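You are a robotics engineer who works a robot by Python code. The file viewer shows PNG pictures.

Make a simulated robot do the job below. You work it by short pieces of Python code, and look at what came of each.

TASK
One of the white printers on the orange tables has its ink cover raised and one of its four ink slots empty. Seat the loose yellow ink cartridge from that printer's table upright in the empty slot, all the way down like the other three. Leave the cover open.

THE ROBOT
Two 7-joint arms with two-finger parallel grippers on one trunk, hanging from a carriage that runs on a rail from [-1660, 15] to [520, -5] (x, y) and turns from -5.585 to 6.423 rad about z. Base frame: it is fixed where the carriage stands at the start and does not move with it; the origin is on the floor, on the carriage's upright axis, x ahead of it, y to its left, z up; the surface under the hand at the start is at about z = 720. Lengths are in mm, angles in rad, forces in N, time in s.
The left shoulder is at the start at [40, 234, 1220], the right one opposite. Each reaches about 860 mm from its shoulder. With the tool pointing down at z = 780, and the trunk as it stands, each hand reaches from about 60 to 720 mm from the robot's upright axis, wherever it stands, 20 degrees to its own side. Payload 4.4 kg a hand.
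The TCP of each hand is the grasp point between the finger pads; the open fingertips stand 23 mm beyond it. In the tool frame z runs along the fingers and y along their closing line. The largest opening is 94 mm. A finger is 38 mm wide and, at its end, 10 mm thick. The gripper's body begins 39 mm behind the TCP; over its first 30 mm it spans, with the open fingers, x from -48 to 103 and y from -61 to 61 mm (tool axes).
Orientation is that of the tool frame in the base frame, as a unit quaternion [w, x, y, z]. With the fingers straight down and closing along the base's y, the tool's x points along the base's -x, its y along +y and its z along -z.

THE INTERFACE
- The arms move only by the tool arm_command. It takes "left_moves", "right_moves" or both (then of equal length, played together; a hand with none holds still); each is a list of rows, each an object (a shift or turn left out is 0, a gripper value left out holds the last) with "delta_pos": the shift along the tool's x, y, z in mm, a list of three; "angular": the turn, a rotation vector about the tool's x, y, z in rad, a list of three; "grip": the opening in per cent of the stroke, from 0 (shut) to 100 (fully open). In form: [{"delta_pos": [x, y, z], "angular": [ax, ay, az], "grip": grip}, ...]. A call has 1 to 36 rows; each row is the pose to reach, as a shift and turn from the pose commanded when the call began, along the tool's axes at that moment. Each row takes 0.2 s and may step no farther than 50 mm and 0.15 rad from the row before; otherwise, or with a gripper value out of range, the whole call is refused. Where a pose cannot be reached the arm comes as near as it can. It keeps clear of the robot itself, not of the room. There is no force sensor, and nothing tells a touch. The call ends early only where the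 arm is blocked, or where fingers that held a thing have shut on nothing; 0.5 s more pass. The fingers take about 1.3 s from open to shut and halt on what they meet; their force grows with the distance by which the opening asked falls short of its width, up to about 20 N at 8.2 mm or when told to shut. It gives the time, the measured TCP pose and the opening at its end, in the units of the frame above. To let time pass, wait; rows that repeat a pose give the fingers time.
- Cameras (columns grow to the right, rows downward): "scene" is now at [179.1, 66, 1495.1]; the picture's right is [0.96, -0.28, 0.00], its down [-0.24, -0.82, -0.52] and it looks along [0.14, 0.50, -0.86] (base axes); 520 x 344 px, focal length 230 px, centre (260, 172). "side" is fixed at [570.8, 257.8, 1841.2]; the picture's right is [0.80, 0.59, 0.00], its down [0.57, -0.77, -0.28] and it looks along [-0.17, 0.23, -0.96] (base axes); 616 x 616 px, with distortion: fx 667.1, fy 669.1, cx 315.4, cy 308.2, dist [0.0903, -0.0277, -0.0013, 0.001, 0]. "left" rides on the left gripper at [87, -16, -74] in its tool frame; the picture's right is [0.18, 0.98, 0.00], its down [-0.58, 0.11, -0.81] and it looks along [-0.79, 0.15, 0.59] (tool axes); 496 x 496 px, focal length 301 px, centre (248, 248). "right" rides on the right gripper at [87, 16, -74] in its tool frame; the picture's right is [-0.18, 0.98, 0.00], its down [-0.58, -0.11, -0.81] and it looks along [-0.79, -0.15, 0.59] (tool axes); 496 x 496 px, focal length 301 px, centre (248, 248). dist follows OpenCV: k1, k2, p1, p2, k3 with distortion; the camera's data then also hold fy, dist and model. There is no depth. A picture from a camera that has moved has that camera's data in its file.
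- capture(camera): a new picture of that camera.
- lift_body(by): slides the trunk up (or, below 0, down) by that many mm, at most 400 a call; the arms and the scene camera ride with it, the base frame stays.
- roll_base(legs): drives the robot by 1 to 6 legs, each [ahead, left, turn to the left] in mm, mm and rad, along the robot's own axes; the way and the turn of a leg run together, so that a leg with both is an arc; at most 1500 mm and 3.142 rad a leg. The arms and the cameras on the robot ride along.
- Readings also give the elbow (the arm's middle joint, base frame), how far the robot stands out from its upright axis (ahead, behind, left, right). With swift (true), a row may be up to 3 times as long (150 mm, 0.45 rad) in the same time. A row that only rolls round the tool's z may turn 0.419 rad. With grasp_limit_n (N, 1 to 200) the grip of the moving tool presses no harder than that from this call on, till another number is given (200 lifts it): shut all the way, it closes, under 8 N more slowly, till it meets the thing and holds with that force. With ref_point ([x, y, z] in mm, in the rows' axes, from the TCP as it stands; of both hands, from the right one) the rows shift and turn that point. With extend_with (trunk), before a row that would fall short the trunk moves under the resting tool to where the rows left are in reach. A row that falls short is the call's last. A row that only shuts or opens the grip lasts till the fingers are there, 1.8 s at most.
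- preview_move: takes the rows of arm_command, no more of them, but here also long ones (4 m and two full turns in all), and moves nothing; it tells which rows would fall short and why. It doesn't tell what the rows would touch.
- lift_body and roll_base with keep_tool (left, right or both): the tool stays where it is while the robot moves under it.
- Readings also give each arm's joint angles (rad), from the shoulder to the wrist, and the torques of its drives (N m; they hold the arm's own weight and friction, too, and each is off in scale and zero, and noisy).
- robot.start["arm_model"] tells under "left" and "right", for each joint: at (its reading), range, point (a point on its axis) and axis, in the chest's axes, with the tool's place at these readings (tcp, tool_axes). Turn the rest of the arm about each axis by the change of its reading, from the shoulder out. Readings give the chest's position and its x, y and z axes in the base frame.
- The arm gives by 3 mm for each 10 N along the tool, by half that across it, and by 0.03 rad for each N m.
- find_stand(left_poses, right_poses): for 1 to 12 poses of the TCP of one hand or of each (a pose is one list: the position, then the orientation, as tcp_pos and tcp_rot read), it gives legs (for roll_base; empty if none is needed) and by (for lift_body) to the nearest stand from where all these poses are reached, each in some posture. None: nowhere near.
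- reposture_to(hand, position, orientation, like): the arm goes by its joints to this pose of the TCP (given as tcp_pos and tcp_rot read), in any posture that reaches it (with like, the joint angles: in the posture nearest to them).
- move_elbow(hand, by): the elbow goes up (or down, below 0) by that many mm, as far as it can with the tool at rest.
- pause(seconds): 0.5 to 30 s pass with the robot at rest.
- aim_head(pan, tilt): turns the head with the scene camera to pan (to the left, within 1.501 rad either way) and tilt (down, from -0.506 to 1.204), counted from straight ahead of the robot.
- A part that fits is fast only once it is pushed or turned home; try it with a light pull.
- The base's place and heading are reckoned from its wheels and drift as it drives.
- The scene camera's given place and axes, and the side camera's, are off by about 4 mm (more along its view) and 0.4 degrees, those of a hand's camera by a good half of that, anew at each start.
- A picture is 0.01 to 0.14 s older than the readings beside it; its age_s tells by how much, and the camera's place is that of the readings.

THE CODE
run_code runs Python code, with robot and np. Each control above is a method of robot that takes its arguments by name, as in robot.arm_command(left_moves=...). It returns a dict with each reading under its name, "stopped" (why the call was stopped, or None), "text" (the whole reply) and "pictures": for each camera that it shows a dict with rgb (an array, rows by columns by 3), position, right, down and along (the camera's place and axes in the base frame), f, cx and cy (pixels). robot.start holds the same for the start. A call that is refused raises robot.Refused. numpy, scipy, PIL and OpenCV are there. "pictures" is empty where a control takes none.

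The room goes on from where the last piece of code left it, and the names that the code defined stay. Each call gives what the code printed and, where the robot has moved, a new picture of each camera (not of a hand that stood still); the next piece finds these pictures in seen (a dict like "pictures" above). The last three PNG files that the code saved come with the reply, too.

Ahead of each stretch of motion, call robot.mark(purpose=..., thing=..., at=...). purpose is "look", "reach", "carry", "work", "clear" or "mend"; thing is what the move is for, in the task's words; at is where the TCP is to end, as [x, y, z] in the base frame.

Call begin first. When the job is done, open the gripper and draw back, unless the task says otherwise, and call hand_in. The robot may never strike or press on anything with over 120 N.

Request:
begin()

```text
The code runs in /workdir/runs/start0.
t: 0.0
left_tcp_pos: [333.2, 397.0, 1118.6]
left_tcp_rot: [0.0, 0.0, 1.0, -0.001]
left_gripper_width: 93.7
left_joint angles: [-0.185, 1.696, 0.321, 2.32, 1.752, -1.585, 0.782]
left_joint torques: [7.25, 15.57, 8.22, -0.88, 0.04, 0.06, -0.1]
left_elbow: [81.0, 603.6, 1269.9]
right_tcp_pos: [542.4, 27.1, 1217.3]
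right_tcp_rot: [0.0, 0.0, 1.0, 0.0]
right_gripper_width: 94.1
right_joint angles: [1.698, 0.133, -1.292, 1.34, -1.511, 1.887, -1.906]
right_joint torques: [23.68, 2.19, 8.81, 2.39, 0.35, -0.25, 0.04]
right_elbow: [411.0, -251.6, 1278.5]
trunk travel left (down, up): [-357.0, 413.0]
robot x, y, heading: [-1.1, 1.5, -0.003]
stands out: [592.0, 94.0, 681.0, 329.0]
chest position: [0.2, -0.8, 1220.6]
chest axes: [[1.0, 0.0, 0.0], [0.0, 1.0, 0.0], [0.0, 0.0, 1.0]]
head pan, tilt: [1.288, 1.026]
at 0 s; pictures: scene, right, left, side
```

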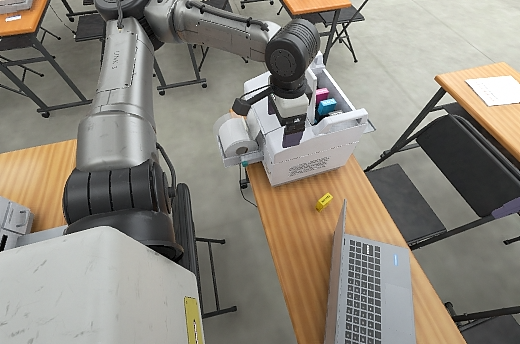

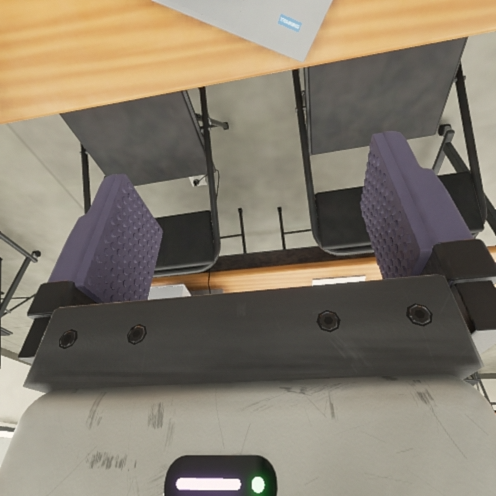

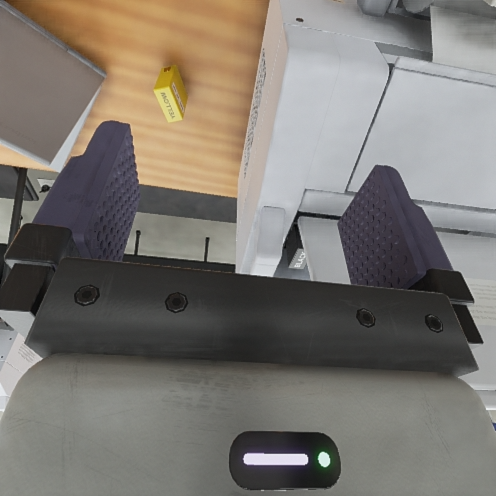

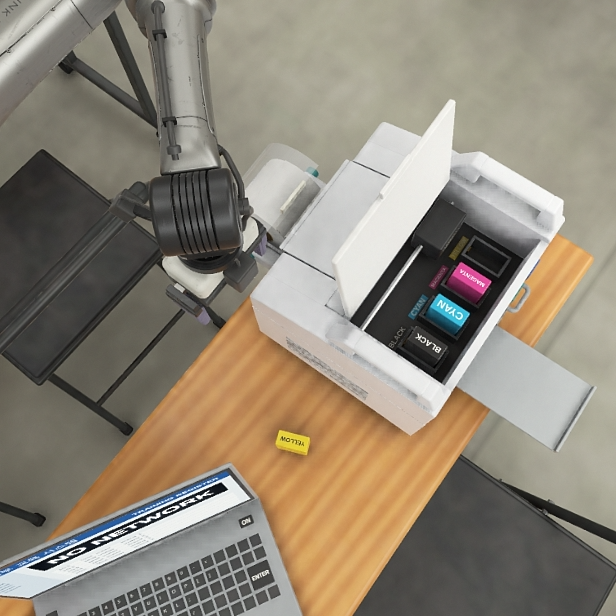

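```python
from PIL import Image
import cv2, json
S=robot.start
print(S.keys())
for k,p in S['pictures'].items():
    print(k,{a:(b if a!='rgb' else b.shape) for a,b in p.items()})
print(S['arm_model'])
def crop(p,box,s,name):
    im=Image.fromarray(p['rgb']).crop(box)
    im=im.resize((int(im.width*s),int(im.height*s)),Image.BICUBIC); im.save(name)
P0=S['pictures']
crop(P0['side'],(380,190,560,390),5,'a.png')
crop(P0['side'],(260,410,330,480),10,'b.png')
crop(P0['left'],(130,50,210,135),10,'c.png')
```

```text
dict_keys(['stopped', 'text', 't', 'left_tcp_pos', 'left_tcp_rot', 'left_gripper_width', 'left_joint angles', 'left_joint torques', 'left_elbow', 'right_tcp_pos', 'right_tcp_rot', 'right_gripper_width', 'right_joint angles', 'right_joint torques', 'right_elbow', 'trunk travel left (down, up)', 'robot x, y, heading', 'stands out', 'chest position', 'chest axes', 'head pan, tilt', 'pictures', 'arm_model'])
scene {'position': array([ 179.1,   66. , 1495.1]), 'right': array([ 0.9603, -0.279 ,  0.    ]), 'down': array([-0.2386, -0.8212, -0.5183]), 'along': array([ 0.1446,  0.4977, -0.8552]), 'f': 230.1, 'cx': 260.0, 'cy': 172.0, 'age_s': 0.046, 'rgb': (344, 520, 3)}
right {'position': array([ 455.2,   44. , 1292.2]), 'right': array([0.1852, 0.9827, 0.    ]), 'down': array([ 0.581 , -0.1095,  0.8065]), 'along': array([ 0.7925, -0.1494, -0.5912]), 'f': 300.7, 'cx': 248.0, 'cy': 248.0, 'age_s': 0.053, 'rgb': (496, 496, 3)}
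left {'position': array([ 245. ,  381. , 1193.1]), 'right': array([-1.852e-01,  9.827e-01, -2.000e-04]), 'down': array([0.5807, 0.1097, 0.8067]), 'along': array([ 0.7927,  0.1493, -0.591 ]), 'f': 300.7, 'cx': 248.0, 'cy': 248.0, 'age_s': 0.043, 'rgb': (496, 496, 3)}
side {'position': array([ 570.8,  257.8, 1841.2]), 'right': array([0.8038, 0.5949, 0.    ]), 'down': array([ 0.5708, -0.7713, -0.2817]), 'along': array([-0.1676,  0.2264, -0.9595]), 'f': 667.1, 'cx': 315.4, 'cy': 308.2, 'fy': 669.1, 'dist': array([ 0.0903, -0.0277, -0.0013,  0.001 ,  0.    ]), 'model': 'radial', 'age_s': 0.052, 'rgb': (616, 616, 3)}
{'left': {'at': [-0.18448, 1.69559, 0.32062, 2.31972, 1.75214, -1.58528, 0.78243], 'range': [[-1.15192, 2.96706], [-0.40143, 2.56563], [-2.56563, 2.56563], [0.03491, 2.51327], [-2.86234, 2.86234], [-2.00713, 2.00713], [-3.00197, 3.00197]], 'point': [[40.0, 161.4, 0.0], [40.0, 234.4, 0.0], [42.6, 345.8, 13.8], [79.5, 604.7, 50.0], [175.0, 553.2, 57.2], [332.1, 397.4, 60.3], [332.2, 397.4, 5.3]], 'axis': [[0.0, -1.0, 0.0], [0.983, 0.0, -0.1834], [-0.0228, -0.9922, -0.1224], [0.1372, 0.1181, -0.9835], [-0.7098, 0.7043, -0.0144], [-0.7044, -0.7098, -0.0002], [-0.0001, -0.0001, 1.0]], 'slides': [False, False, False, False, False, False, False], 'tcp': [332.2, 397.4, -101.7], 'tool_axes': [[-1.0, -0.0008, -0.0001], [-0.0008, 1.0, 0.0001], [0.0001, 0.0001, -1.0]]}, 'right': {'at': [1.69873, 0.13265, -1.29085, 1.33954, -1.51093, 1.88757, -1.90625], 'range': [[-1.15192, 2.96706], [-0.40143, 2.56563], [-2.56563, 2.56563], [0.03491, 2.51327], [-2.86234, 2.86234], [-2.00713, 2.00713], [-3.00197, 3.00197]], 'point': [[40.0, -161.4, 0.0], [40.0, -234.3, 0.0], [150.5, -249.2, 14.2], [411.0, -254.1, 56.4], [473.0, -171.5, 90.7], [542.4, 27.0, 159.6], [542.4, 27.1, 104.6]], 'axis':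 [[0.0, -1.0, 0.0], [0.1275, 0.0, -0.9918], [0.9831, -0.1322, 0.1264], [-0.1588, -0.274, 0.9485], [0.3136, 0.897, 0.3116], [-0.944, 0.33, 0.0003], [-0.0003, 0.0002, -1.0]], 'slides': [False, False, False, False, False, False, False], 'tcp': [542.3, 27.1, -2.4], 'tool_axes': [[-1.0, 0.0008, 0.0003], [0.0008, 1.0, 0.0002], [-0.0003, 0.0002, -1.0]]}}
at 0 s; pictures: a.png, b.png, c.png
```

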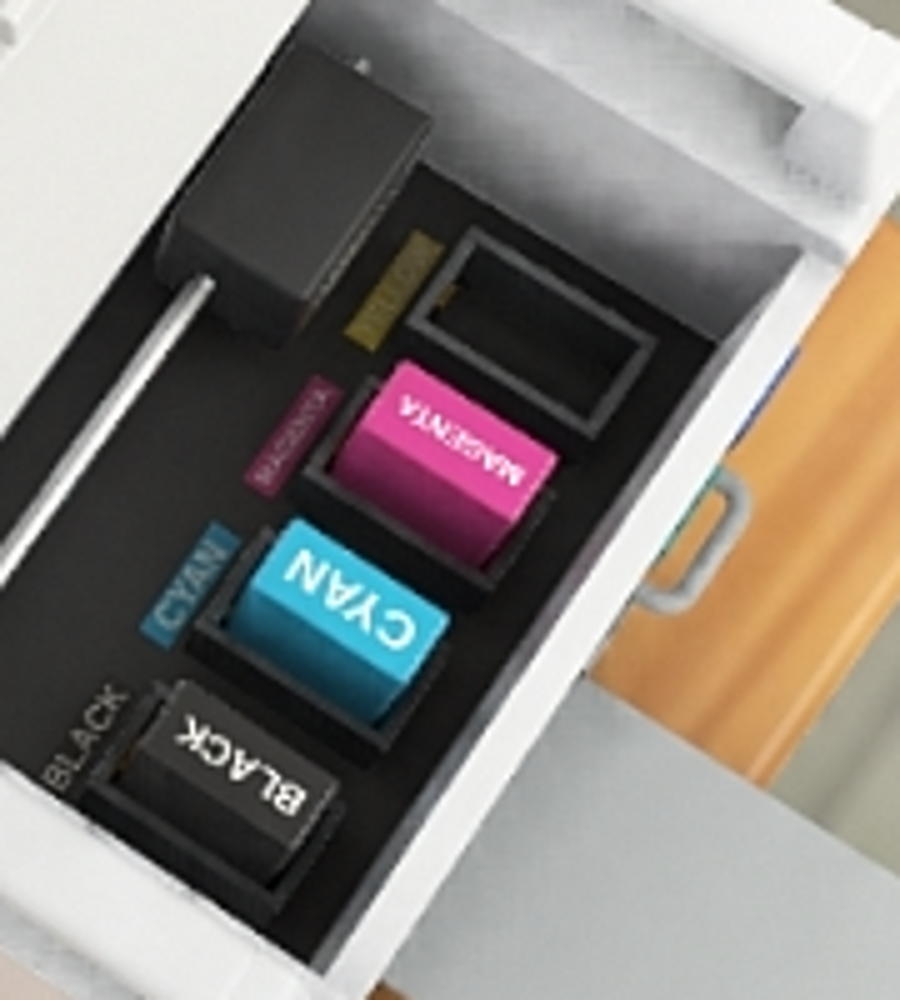

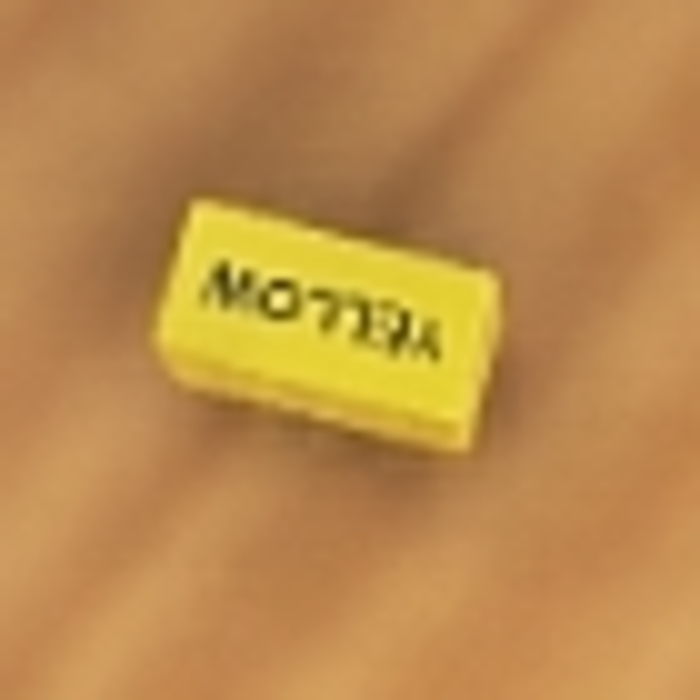

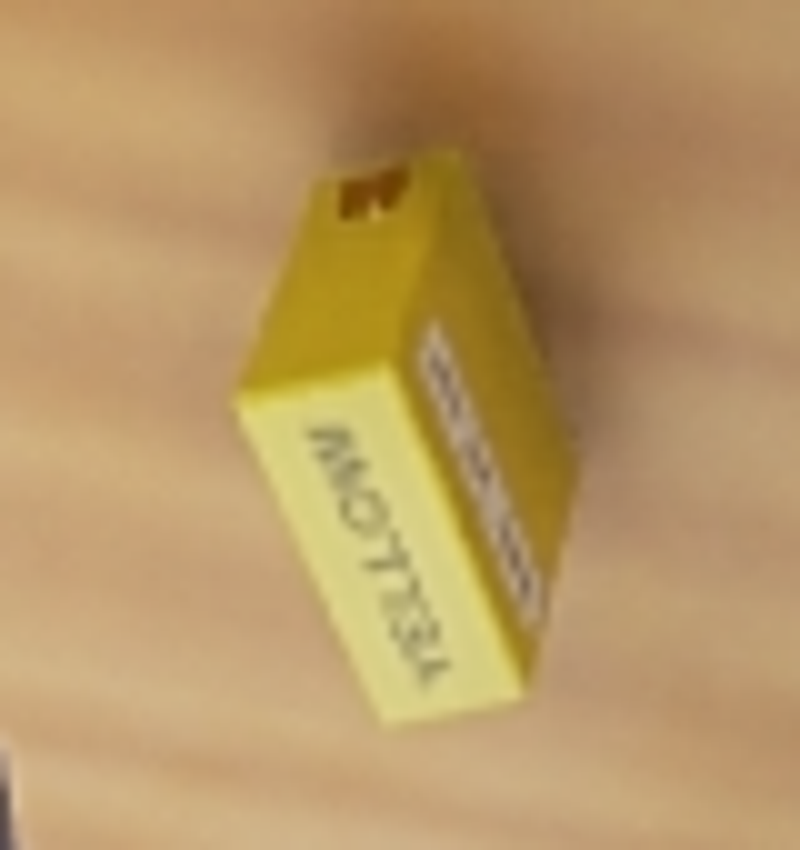

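```python
from scipy.spatial.transform import Rotation as Rot
from scipy.optimize import least_squares
np.set_printoptions(precision=3,suppress=True)
def KD(p):
    K=np.array([[p['f'],0,p['cx']],[0,p.get('fy',p['f']),p['cy']],[0,0,1.]])
    return K,np.array(p.get('dist',np.zeros(5)),float)
def RC(p): return np.array([p['right'],p['down'],p['along']]).T
def ray(p,uv):
    K,D=KD(p)
    n=cv2.undistortPoints(np.array(uv,float).reshape(1,1,2),K,D).ravel()
    d=RC(p)@np.array([n[0],n[1],1]); return np.array(p['position'],float),d/np.linalg.norm(d)
def onz(p,uv,z):
    o,d=ray(p,uv); return o+d*(z-o[2])/d[2]
def proj(p,X):
    X=np.atleast_2d(np.array(X,float)); K,D=KD(p)
    c=(X-p['position'])@RC(p)
    return cv2.projectPoints(c.reshape(-1,1,3),np.zeros(3),np.zeros(3),K,D)[0].reshape(-1,2)
def tri(*obs):
    A=np.zeros((3,3));b=np.zeros(3);rs=[]
    for p,uv in obs:
        o,d=ray(p,uv);M=np.eye(3)-np.outer(d,d);A+=M;b+=M@o;rs.append((o,M))
    X=np.linalg.solve(A,b); return X,[round(float(np.linalg.norm(M@(X-o))),1) for o,M in rs]
sd=P0['side'];lf=P0['left'];sc=P0['scene']
sc_pts=[(260+19.5,410+19.8),(260+50,410+27.2),(260+46.8,410+42.5),(260+15.3,410+35)]
lf_pts=[(130+38.8,50+36.5),(130+52.6,50+69.7),(130+38.5,50+72.8),(130+23.7,50+40)]
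for a,b in zip(sc_pts,lf_pts): print(tri((sd,a),(lf,b)))
for b in [(130+31.5,50+18),(130+45.5,50+15),(130+58,50+47)]: print(onz(lf,b,720))
crop(sc,(220,40,390,220),5.5,'a.png')
crop(sd,(230,80,616,466),2.6,'b.png')
```

```text
(array([458.028, 314.192, 781.709]), [0.9, 0.9])
(array([503.177, 333.193, 781.14 ]), [1.3, 1.3])
(array([513.025, 312.089, 779.417]), [0.8, 0.8])
(array([467.051, 292.831, 780.093]), [0.1, 0.1])
[464.565 293.303 720.   ]
[456.626 313.485 720.   ]
[500.559 332.615 720.   ]
at 0 s; pictures: a.png, b.png
```

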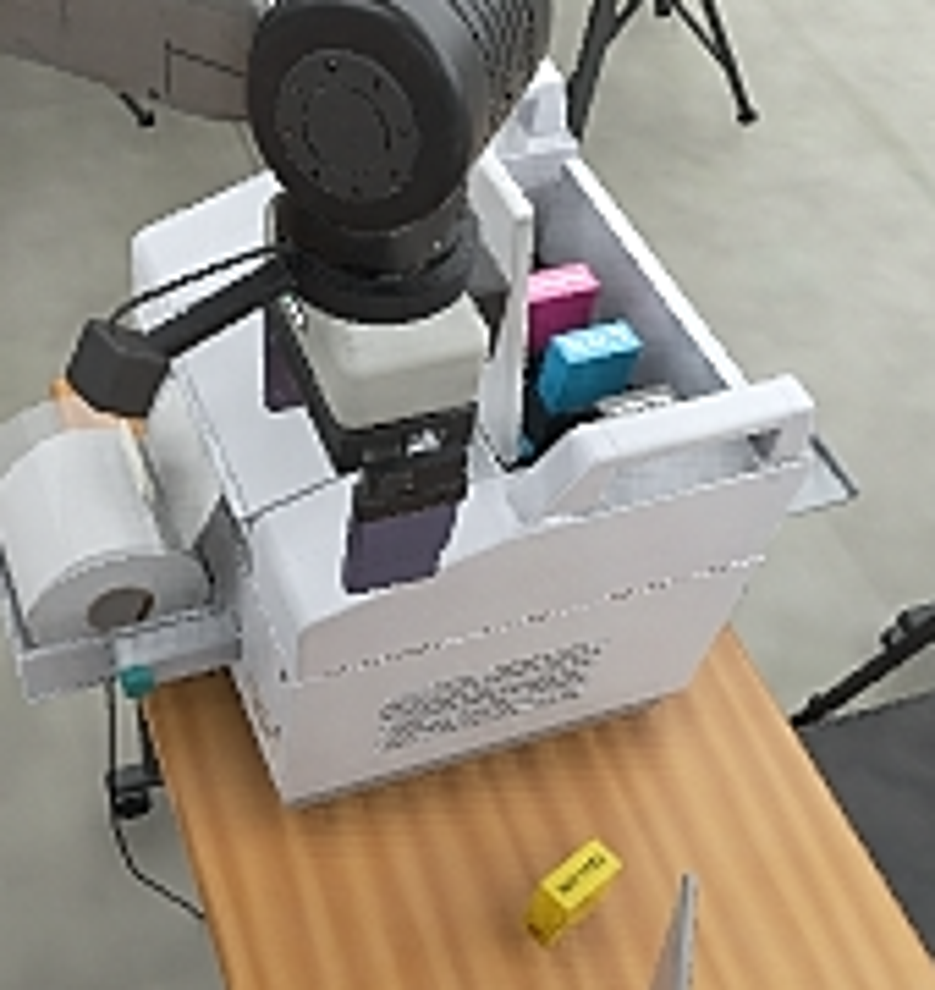

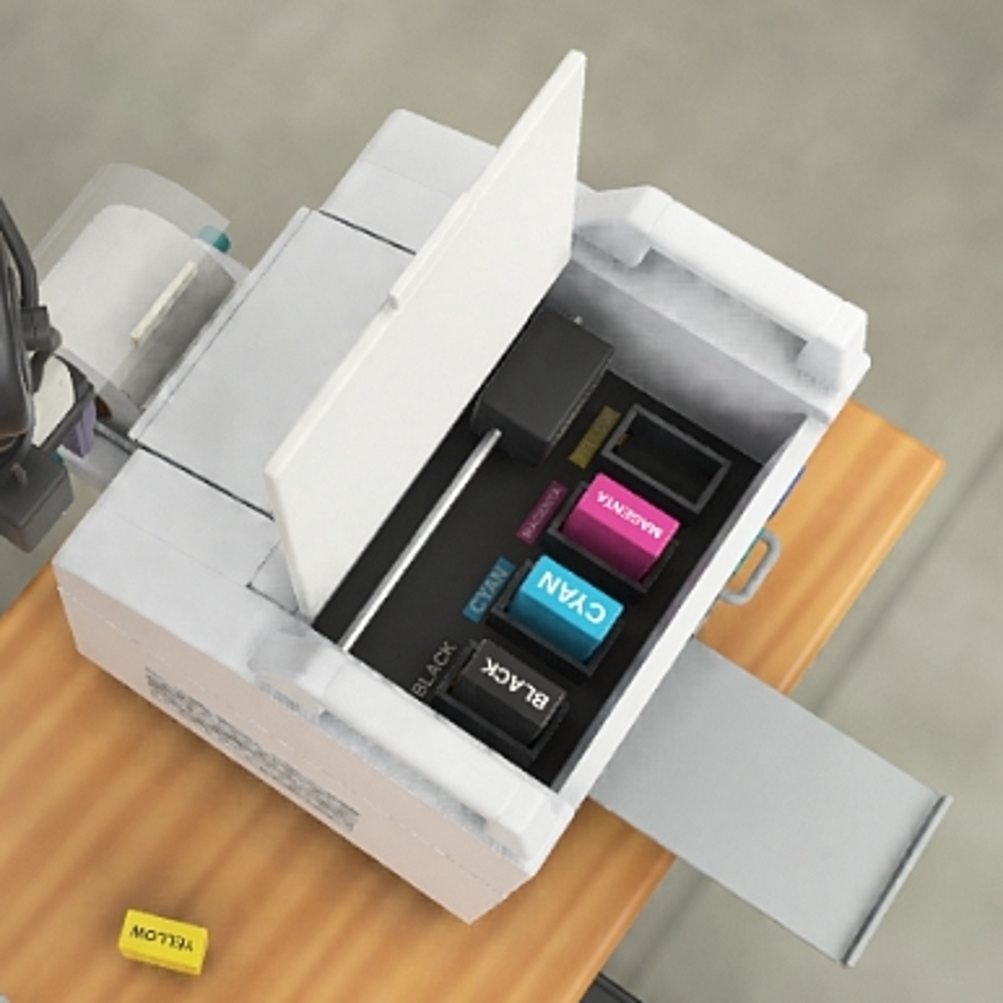

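```python
A=lambda x,y:(380+x/5,190+y/5)
B=lambda x,y:(230+x/2.6,80+y/2.6)
C=lambda x,y:(220+x/5.5,40+y/5.5)
print('mag +x+y',tri((sd,A(558,456)),(sc,C(588,264))))
print('mag +x-y',tri((sd,A(511,523)),(sc,C(599,285))))
print('cy +x+y',tri((sd,A(450,616)),(sc,C(626,320))))
print('cy +x-y',tri((sd,A(403,685)),(sc,C(641,345))))
print('cy -x-y',tri((sd,A(250,590)),(sc,C(560,366))))
print('cy -x+y',tri((sd,A(298,519)),(sc,C(549,338))))
print('cover top near',tri((sd,B(270,470)),(sc,C(527,212))))
print('bay far corner',tri((sd,B(808,417)),(sc,C(563,163))))
print('handle near front',tri((sd,B(530,868)),(sc,C(812,405))))
print('bottom near front',tri((sd,B(472,922)),(sc,C(690,687))))
print('bottom near back',tri((sd,B(80,652)),(sc,C(282,805))))
print('seam',tri((sd,B(132,442)),(sc,C(246,522)),(lf,(391,65))))
print('laptop corner',tri((sd,(232,464)),(sc,C(690,875)),(lf,(107,76))))
crop(sc,(300,70,360,130),15,'a.png')
crop(lf,(220,0,496,300),3.3,'b.png')
crop(sd,(440,220,525,310),11,'c.png')
```

```text
mag +x+y (array([589.785, 641.898, 959.757]), [0.1, 0.1])
mag +x-y (array([588.668, 619.518, 959.98 ]), [1.9, 1.9])
cy +x+y (array([590.317, 586.36 , 960.313]), [1.0, 1.0])
cy +x-y (array([590.179, 563.397, 959.792]), [1.9, 1.9])
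cy -x-y (array([540.696, 564.707, 953.49 ]), [3.6, 3.6])
cy -x+y (array([541.06 , 586.995, 957.143]), [2.0, 2.0])
cover top near (array([ 434.037,  476.839, 1148.519]), [0.3, 0.3])
bay far corner (array([611.086, 729.83 , 967.551]), [1.1, 1.1])
handle near front (array([ 618.121,  439.238, 1014.35 ]), [9.8, 9.8])
bottom near front (array([629.871, 437.355, 751.486]), [0.3, 0.3])
bottom near back (array([328.487, 429.74 , 747.467]), [0.9, 0.9])
seam (array([323.659, 507.347, 948.471]), [1.1, 1.2, 2.1])
laptop corner (array([448.087, 251.554, 885.378]), [18.6, 41.2, 40.4])
at 0 s; pictures: a.png, b.png, c.png
```

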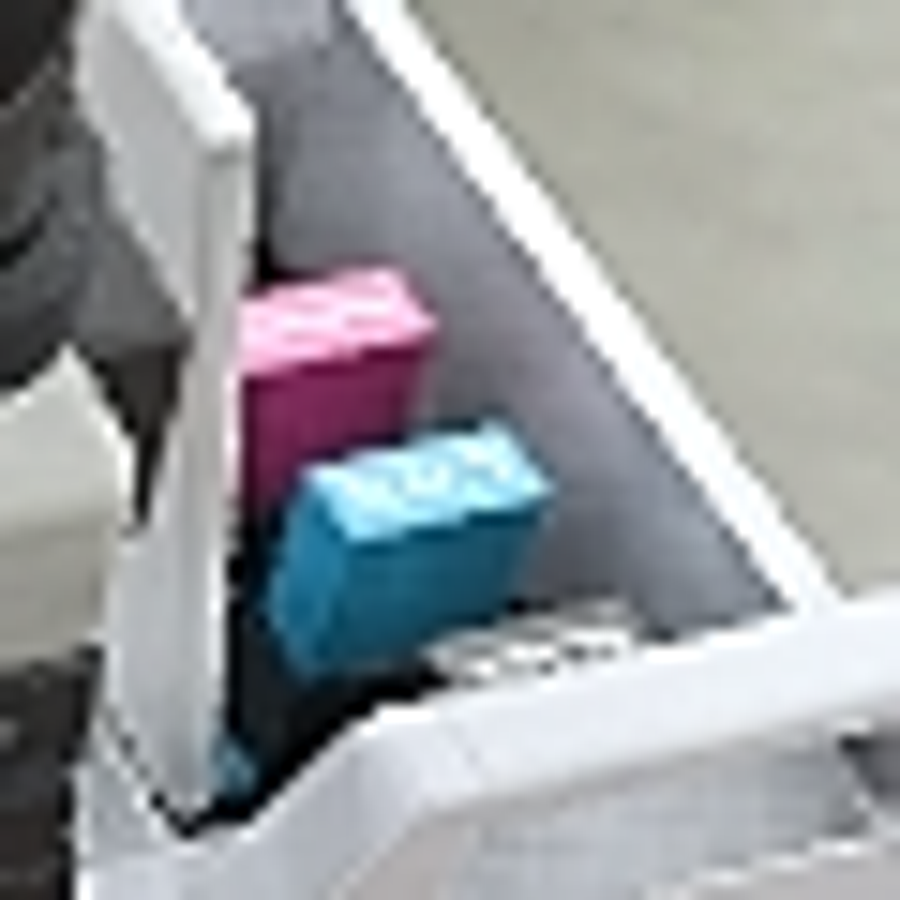

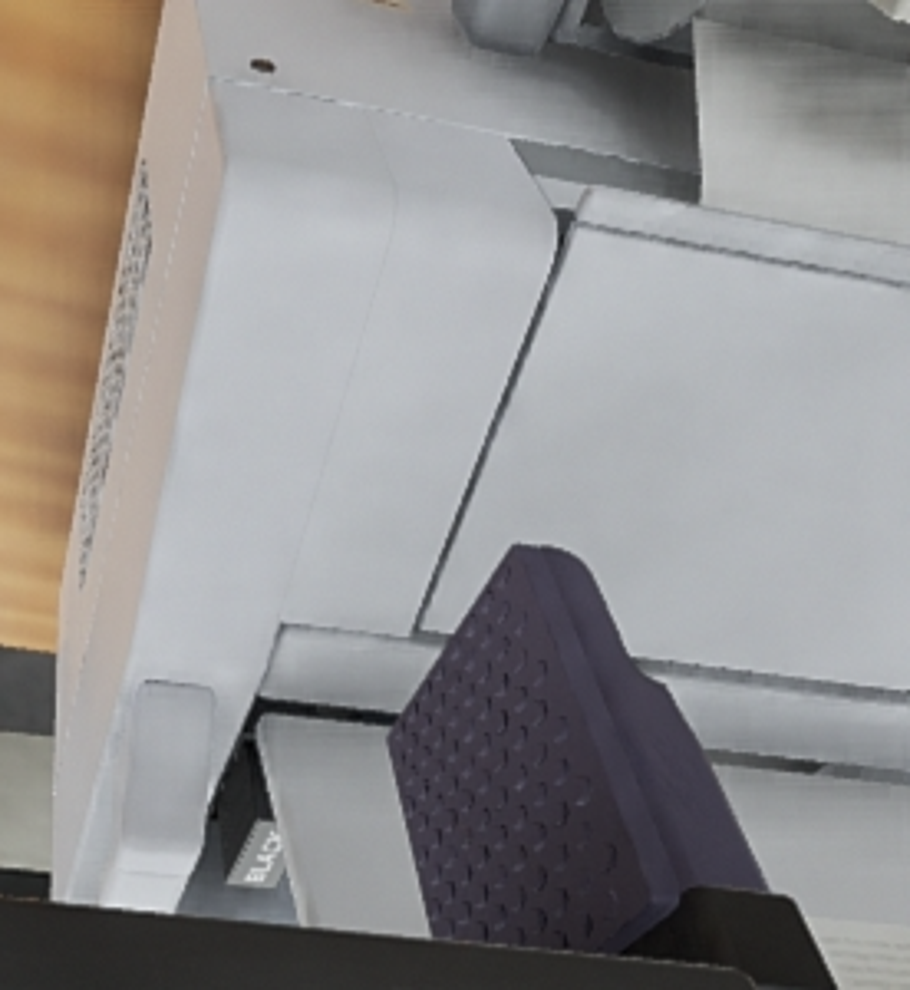

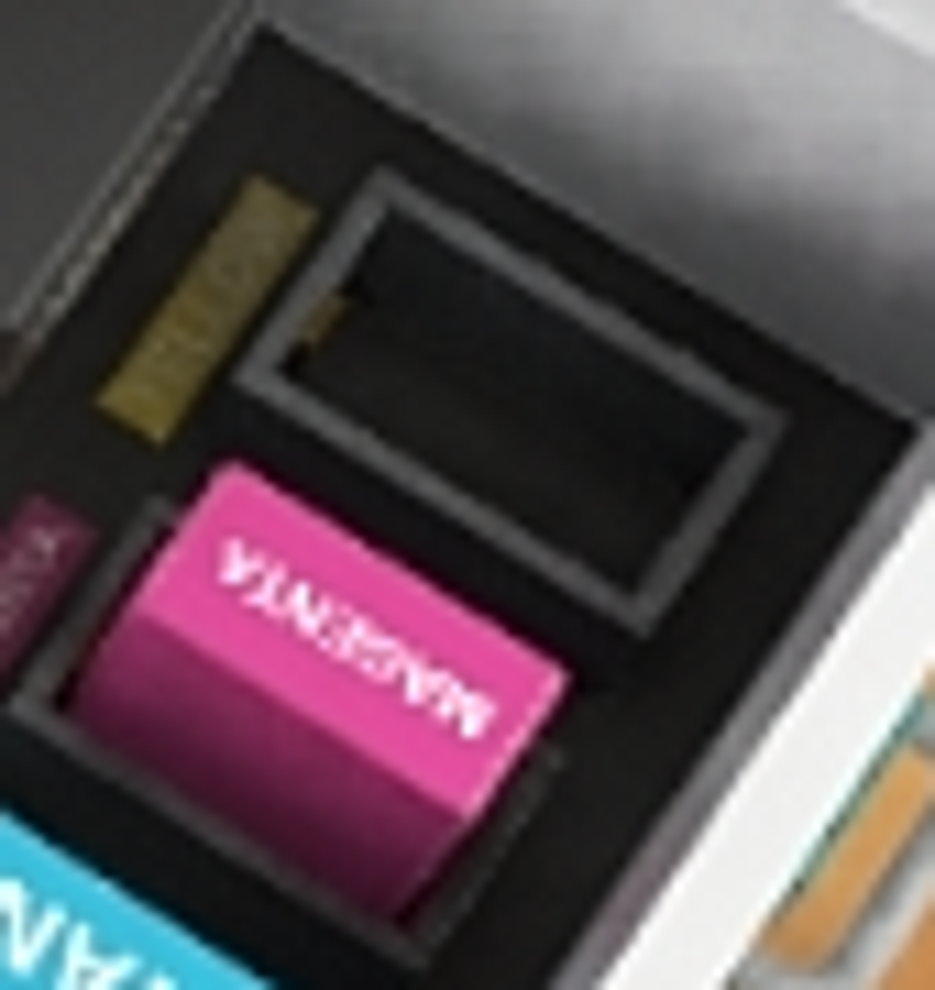

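```python
D=lambda x,y:(440+x/11,220+y/11)
zt=959
tops={'mag':[D(225,458),D(574,673),D(470,822),D(125,603)],
'cy':[A(298,517),A(451,615),A(403,685),A(249,589)],
'bk':[A(183,680),A(340,778),A(289,850),A(134,752)]}
for k,v in tops.items():
    X=np.array([onz(sd,u,zt) for u in v]);print(k,X,X.mean(0))
for z in (915,920,925,930):
    X=np.array([onz(sd,u,z) for u in [D(380,163),D(793,415),D(645,640),D(230,380)]])
    Y=np.array([onz(sd,u,z) for u in [D(392,210),D(745,427),D(632,597),D(278,372)]])
    M=np.array([onz(sd,u,z) for u in [D(155,490),D(568,752),D(420,975),D(3,710)]])
    print(z,X.mean(0),Y.mean(0),M.mean(0))
    if z==920: print(X,Y,M)
print('floor corner',onz(sd,D(920,425),899),onz(sd,D(262,20),899))
print('bay top',[onz(sd,B(*u),967) for u in [(808,417),(572,262),(555,790),(312,622),(830,422),(575,805)]])
print('cover',[onz(sd,B(*u),1148) for u in [(270,470),(583,55),(575,48),(395,305)]])
print('handle far',[onz(sd,B(*u),1005) for u in [(650,187),(625,222),(868,312),(840,350)]])
print('head',[onz(sd,B(*u),950) for u in [(615,348),(548,445),(477,400)]])
print('laptop', tri((sd,(255,497)),(sc,C(690,875)),(lf,(50,165))))
print('laptop hinge', tri((sd,(232,464)),(lf,(107,76))))
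print('laptop top other end', onz(sd,(0,592),930),onz(sd,(30,600),930))
```

```text
mag [[539.6   641.084 959.   ]
 [590.389 642.776 959.   ]
 [590.562 618.539 959.   ]
 [540.149 617.348 959.   ]] [565.175 629.937 959.   ]
cy [[542.056 585.129 959.   ]
 [591.013 586.397 959.   ]
 [591.331 562.06  959.   ]
 [542.747 559.913 959.   ]] [566.787 573.375 959.   ]
bk [[542.7   527.78  959.   ]
 [591.885 530.248 959.   ]
 [591.809 505.579 959.   ]
 [543.345 503.198 959.   ]] [567.435 516.701 959.   ]
915 [563.899 689.664 915.   ] [564.084 689.384 915.   ] [565.308 632.871 915.   ]
920 [563.936 687.332 920.   ] [564.12  687.054 920.   ] [565.338 630.846 920.   ]
[[531.807 705.371 920.   ]
 [594.995 707.188 920.   ]
 [596.229 669.123 920.   ]
 [532.713 667.647 920.   ]] [[536.766 700.64  920.   ]
 [590.839 702.05  920.   ]
 [591.674 673.178 920.   ]
 [537.2   672.346 920.   ]] [[533.267 648.803 920.   ]
 [596.475 650.12  920.   ]
 [597.478 613.097 920.   ]
 [534.132 611.363 920.   ]]
925 [563.973 685.001 925.   ] [564.156 684.724 925.   ] [565.368 628.821 925.   ]
930 [564.01 682.67 930.  ] [564.192 682.394 930.   ] [565.397 626.796 930.   ]
floor corner [609.966 726.212 899.   ] [506.366 723.82  899.   ]
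bay top [array([611.786, 729.19 , 967.   ]), array([460.32 , 731.613, 967.   ]), array([615.127, 481.109, 967.   ]), array([465.153, 479.517, 967.   ]), array([622.586, 733.53 , 967.   ]), array([627.334, 480.731, 967.   ])]
cover [array([ 433.7  ,  477.268, 1148.   ]), array([ 430.462,  721.291, 1148.   ]), array([ 425.573,  722.151, 1148.   ]), array([ 432.623,  571.187, 1148.   ])]
handle far [array([ 474.23 ,  771.624, 1005.   ]), array([ 474.811,  746.728, 1005.   ]), array([ 604.085,  776.481, 1005.   ]), array([ 603.689,  749.88 , 1005.   ])]
head [array([506.199, 711.246, 950.   ]), array([508.263, 641.791, 950.   ]), array([462.249, 640.736, 950.   ])]
laptop (array([482.086, 228.343, 939.133]), [21.0, 24.0, 11.5])
laptop hinge (array([438.885, 238.666, 813.966]), [8.2, 8.2])
laptop top other end [315.238 -51.998 930.   ] [351.198 -37.451 930.   ]
at 0 s; pictures: none, as the robot has not moved
```

```python
print('laptop top', tri((sd,(232,464)),(sc,C(690,875)),(lf,(50,165))))
print('laptop hinge', tri((sd,(255,497)),(lf,(107,76))))
E=lambda x,y:(300+x/15,70+y/15)
F=lambda x,y:(220+x/3.3,y/3.3)
print('cover hinge front',tri((sd,B(312,620)),(sc,E(208,805))))
print('cover top front',tri((sd,B(275,478)),(sc,E(252,135))))
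print('handle top start',tri((sd,B(325,645)),(sc,E(375,710)),(lf,F(195,878))))
print('handle top start outer',tri((sd,B(298,682)),(sc,E(430,795)),(lf,F(115,872))))
crop(sd,(90,130,310,350),4.5,'a.png')
crop(sc,(220,10,340,160),6.5,'b.png')
crop(sd,(430,130,580,260),6.5,'c.png')
am=S['arm_model']['left']
q0=np.array(am['at']);PT=np.array(am['point']);AX=np.array(am['axis']);AX/=np.linalg.norm(AX,axis=1)[:,None];RG=np.array(am['range'])
def fk(q):
    R=np.eye(3);t=np.zeros(3);pts=[]
    for i in range(7):
        pts.append(R@PT[i]+t)
        Ri=Rot.from_rotvec(AX[i]*(q[i]-q0[i])).as_matrix()
        t=t+R@(PT[i]-Ri@PT[i]);R=R@Ri
    return R@np.array(am['tcp'])+t,R@np.array(am['tool_axes']).T,np.array(pts)
print(fk(q0))
r=robot.preview_move(left_moves=[{'delta_pos':[-150,-84,335],'angular':[0,0,-0.4]}]);print(r)
```

```text
laptop top (array([453.607, 235.897, 967.437]), [1.9, 2.4, 1.2])
laptop hinge (array([486.199, 213.294, 727.485]), [2.3, 2.3])
cover hinge front (array([465.836, 476.794, 986.324]), [1.6, 1.6])
cover top front (array([ 437.125,  476.198, 1146.718]), [0.2, 0.2])
handle top start (array([ 483.136,  457.515, 1030.359]), [1.4, 3.4, 2.4])
handle top start outer (array([ 483.302,  434.09 , 1031.343]), [1.8, 3.5, 2.5])
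(array([ 332.2,  397.4, -101.7]), array([[-1.   , -0.001,  0.   ],
       [-0.001,  1.   ,  0.   ],
       [-0.   ,  0.   , -1.   ]]), array([[ 40. , 161.4,   0. ],
       [ 40. , 234.4,   0. ],
       [ 42.6, 345.8,  13.8],
       [ 79.5, 604.7,  50. ],
       [175. , 553.2,  57.2],
       [332.1, 397.4,  60.3],
       [332.2, 397.4,   5.3]]))
{'stopped': None, 'text': 'left hand would fall short: row 1 (row 1: joint 1, 2 at its end (1 is at the shoulder); short by 90.0 mm and 0.105 rad; another posture of the arm reaches the last pose; with extend_with the robot looks for a place from which the rows are in reach)', 'left hand would fall short': 'row 1 (row 1: joint 1, 2 at its end (1 is at the shoulder); short by 90.0 mm and 0.105 rad; another posture of the arm reaches the last pose; with extend_with the robot looks for a place from which the rows are in reach)', 'pictures': {}}
at 0 s; pictures: scene, side, a.png, b.png, c.png
```

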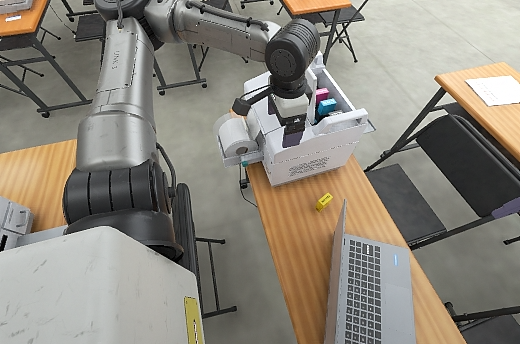

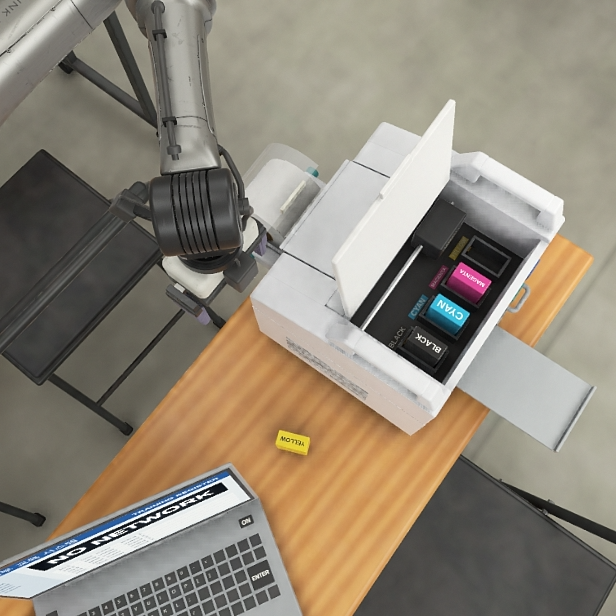

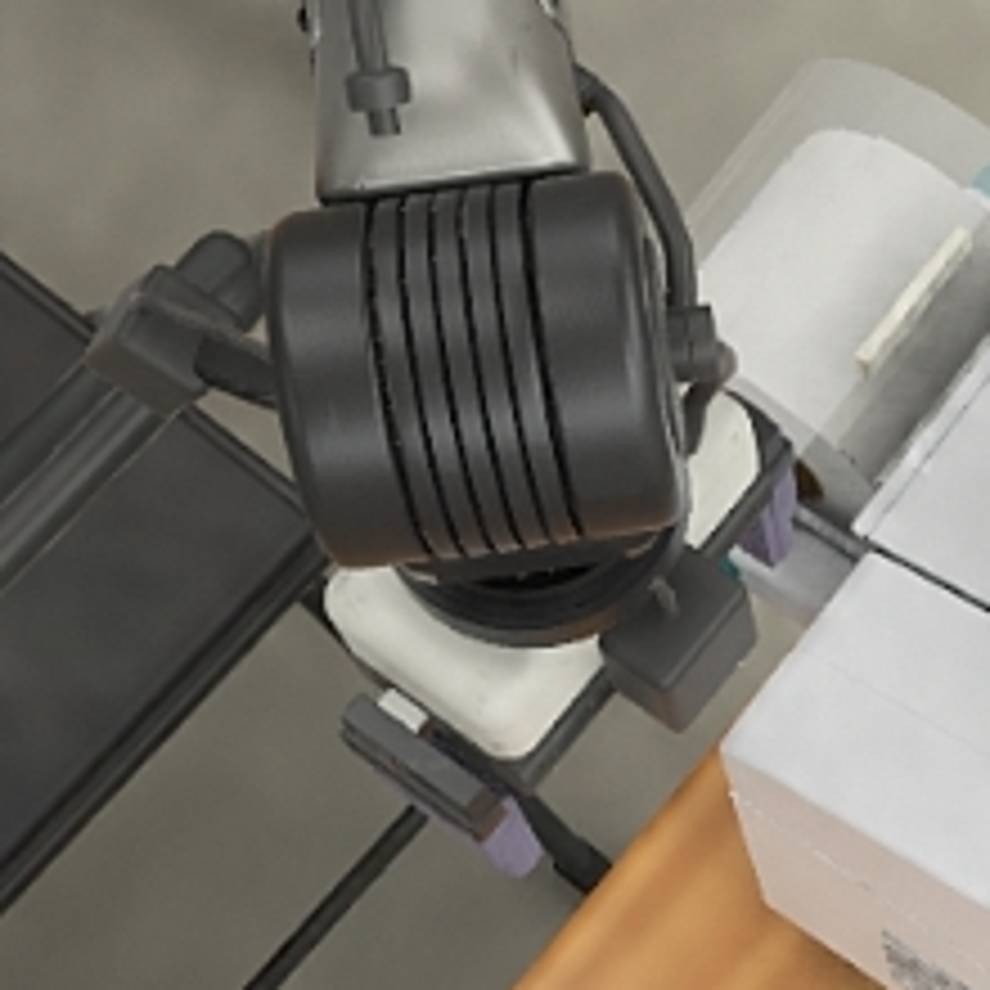

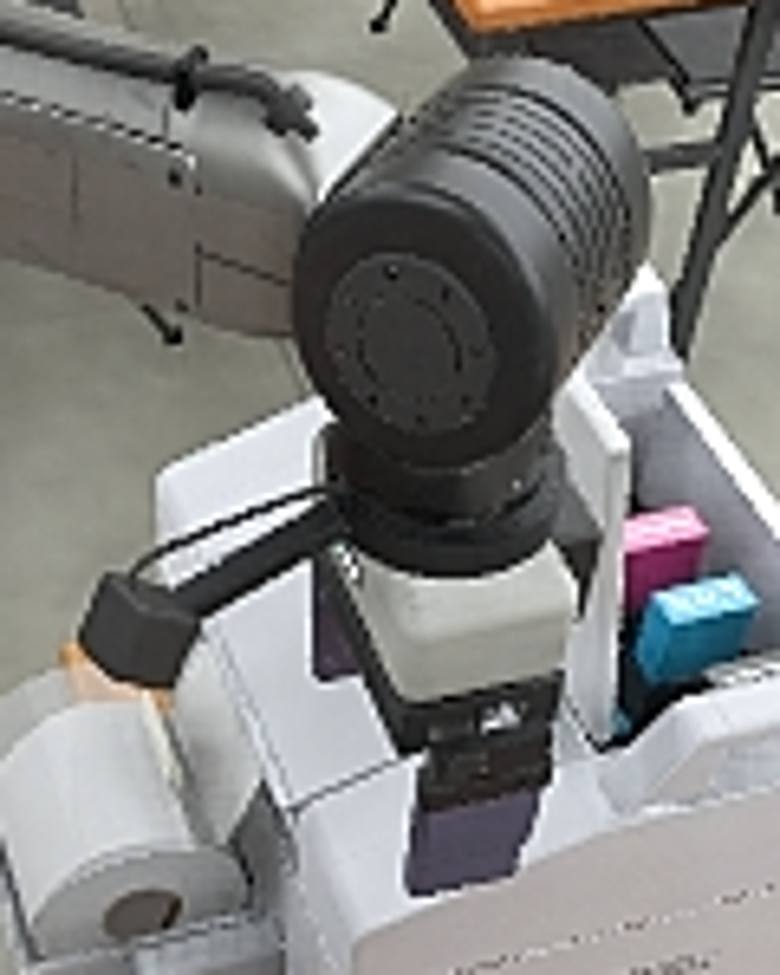

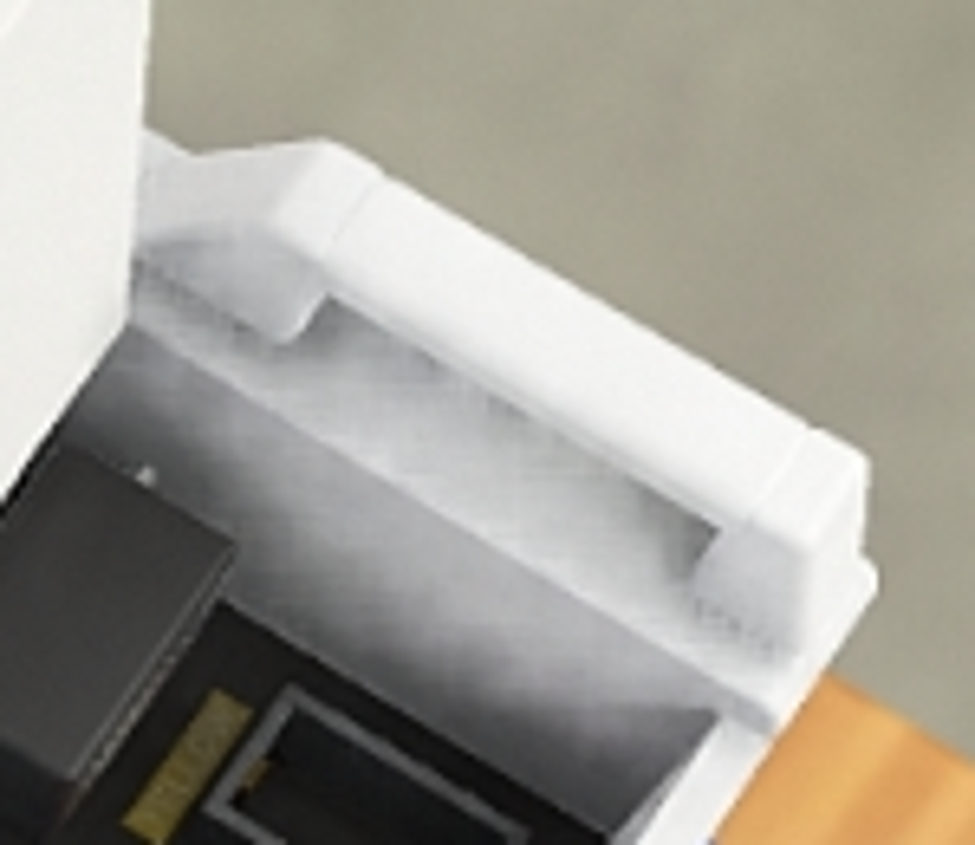

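```python
G=lambda x,y:(430+x/6.5,130+y/6.5)
H=lambda x,y:(220+x/6.5,10+y/6.5)
I=lambda x,y:(90+x/4.5,130+y/4.5)
print('far handle outer front top',tri((sd,G(868,460)),(sc,H(648,262))))
print('far handle inner front top',tri((sd,G(812,548)),(sc,H(667,292))))
print('far handle inner front bottom',tri((sd,G(795,660)),(sc,H(668,358))))
print('far handle hole',tri((sd,G(725,528)),(sc,H(642,312))))
print('deck corner',tri((sd,G(782,705)),(sc,H(678,372))))
print('seams',onz(sd,B(132,442),948),onz(sd,B(305,208),948))
print('back corners',onz(sd,B(55,560),948),onz(sd,B(400,110),948))
for z in (980,990,1000,1010,1020,1030):
    print(z,[onz(sd,G(*u),z)[:2] for u in [(272,222),(325,140),(812,548),(868,460),(782,705),(135,320)]])
print('cam housing',tri((sd,I(88,358)),(sc,H(80,640))),tri((sd,I(160,265)),(sc,H(107,572))))
print('body',tri((sd,I(515,755)),(sc,H(572,660))),tri((sd,I(325,610)),(sc,H(397,700))))
for z in (1158,1175,1190,1205): print(z,[onz(sd,I(*u),z)-S['left_tcp_pos'] for u in [(515,755),(325,610),(755,425),(790,440),(525,792),(665,700),(750,600)]])
crop(sc,(300,40,380,150),9,'a.png')
crop(sd,(310,310,470,440),6,'b.png')
```

```text
far handle outer front top (array([ 603.181,  765.824, 1021.395]), [0.8, 0.8])
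far handle inner front top (array([ 604.981,  744.288, 1017.358]), [0.1, 0.1])
far handle inner front bottom (array([617.017, 745.333, 975.261]), [0.3, 0.3])
far handle hole (array([ 589.302,  740.469, 1011.578]), [1.0, 1.0])
deck corner (array([620.417, 737.105, 971.308]), [0.2, 0.2])
seams [323.498 508.608 948.   ] [316.876 680.374 948.   ]
back corners [331.255 429.955 948.   ] [324.619 763.45  948.   ]
980 [array([472.55 , 764.162]), array([471.011, 787.494]), array([606.456, 766.452]), array([605.344, 790.746]), array([620.049, 732.135]), array([461.517, 727.183])]
990 [array([473.691, 758.282]), array([472.17 , 781.344]), array([606.042, 760.546]), array([604.943, 784.558]), array([619.477, 726.627]), array([462.786, 721.733])]
1000 [array([474.832, 752.402]), array([473.329, 775.193]), array([605.628, 754.64 ]), array([604.542, 778.37 ]), array([618.906, 721.119]), array([464.055, 716.283])]
1010 [array([475.973, 746.523]), array([474.487, 769.042]), array([605.214, 748.733]), array([604.141, 772.181]), array([618.334, 715.611]), array([465.324, 710.832])]
1020 [array([477.113, 740.643]), array([475.646, 762.892]), array([604.8  , 742.827]), array([603.739, 765.993]), array([617.762, 710.104]), array([466.592, 705.382])]
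1030 [array([478.254, 734.763]), array([476.805, 756.741]), array([604.386, 736.921]), array([603.338, 759.804]), array([617.19 , 704.596]), array([467.861, 699.932])]
cam housing (array([ 221.302,  369.984, 1204.332]), [5.4, 5.4]) (array([ 229.221,  391.974, 1211.927]), [0.8, 0.8])
body (array([ 357.083,  353.687, 1180.434]), [0.9, 0.9]) (array([ 301.392,  353.475, 1181.601]), [2.6, 2.6])
1158 [array([ 15.95 , -39.335,  39.4  ]), array([-43.556, -38.149,  39.4  ]), array([ 9.821, 61.421, 39.4  ]), array([19.133, 63.41 , 39.4  ]), array([ 23.628, -45.034,  39.4  ]), array([36.006, -7.369, 39.4  ]), array([36.755, 24.747, 39.4  ])]
1175 [array([ 21.465, -41.82 ,  56.4  ]), array([-36.56 , -40.663,  56.4  ]), array([15.488, 56.428, 56.4  ]), array([24.569, 58.369, 56.4  ]), array([ 28.952, -47.377,  56.4  ]), array([ 41.022, -10.65 ,  56.4  ]), array([41.753, 20.668, 56.4  ])]
1190 [array([ 26.332, -44.013,  71.4  ]), array([-30.387, -42.882,  71.4  ]), array([20.489, 52.024, 71.4  ]), array([29.366, 53.92 , 71.4  ]), array([ 33.65 , -49.445,  71.4  ]), array([ 45.448, -13.544,  71.4  ]), array([46.162, 17.068, 71.4  ])]
1205 [array([ 31.198, -46.205,  86.4  ]), array([-24.214, -45.1  ,  86.4  ]), array([25.49 , 47.619, 86.4  ]), array([34.162, 49.472, 86.4  ]), array([ 38.348, -51.512,  86.4  ]), array([ 49.874, -16.439,  86.4  ]), array([50.572, 13.469, 86.4  ])]
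at 0 s; pictures: a.png, b.png
```

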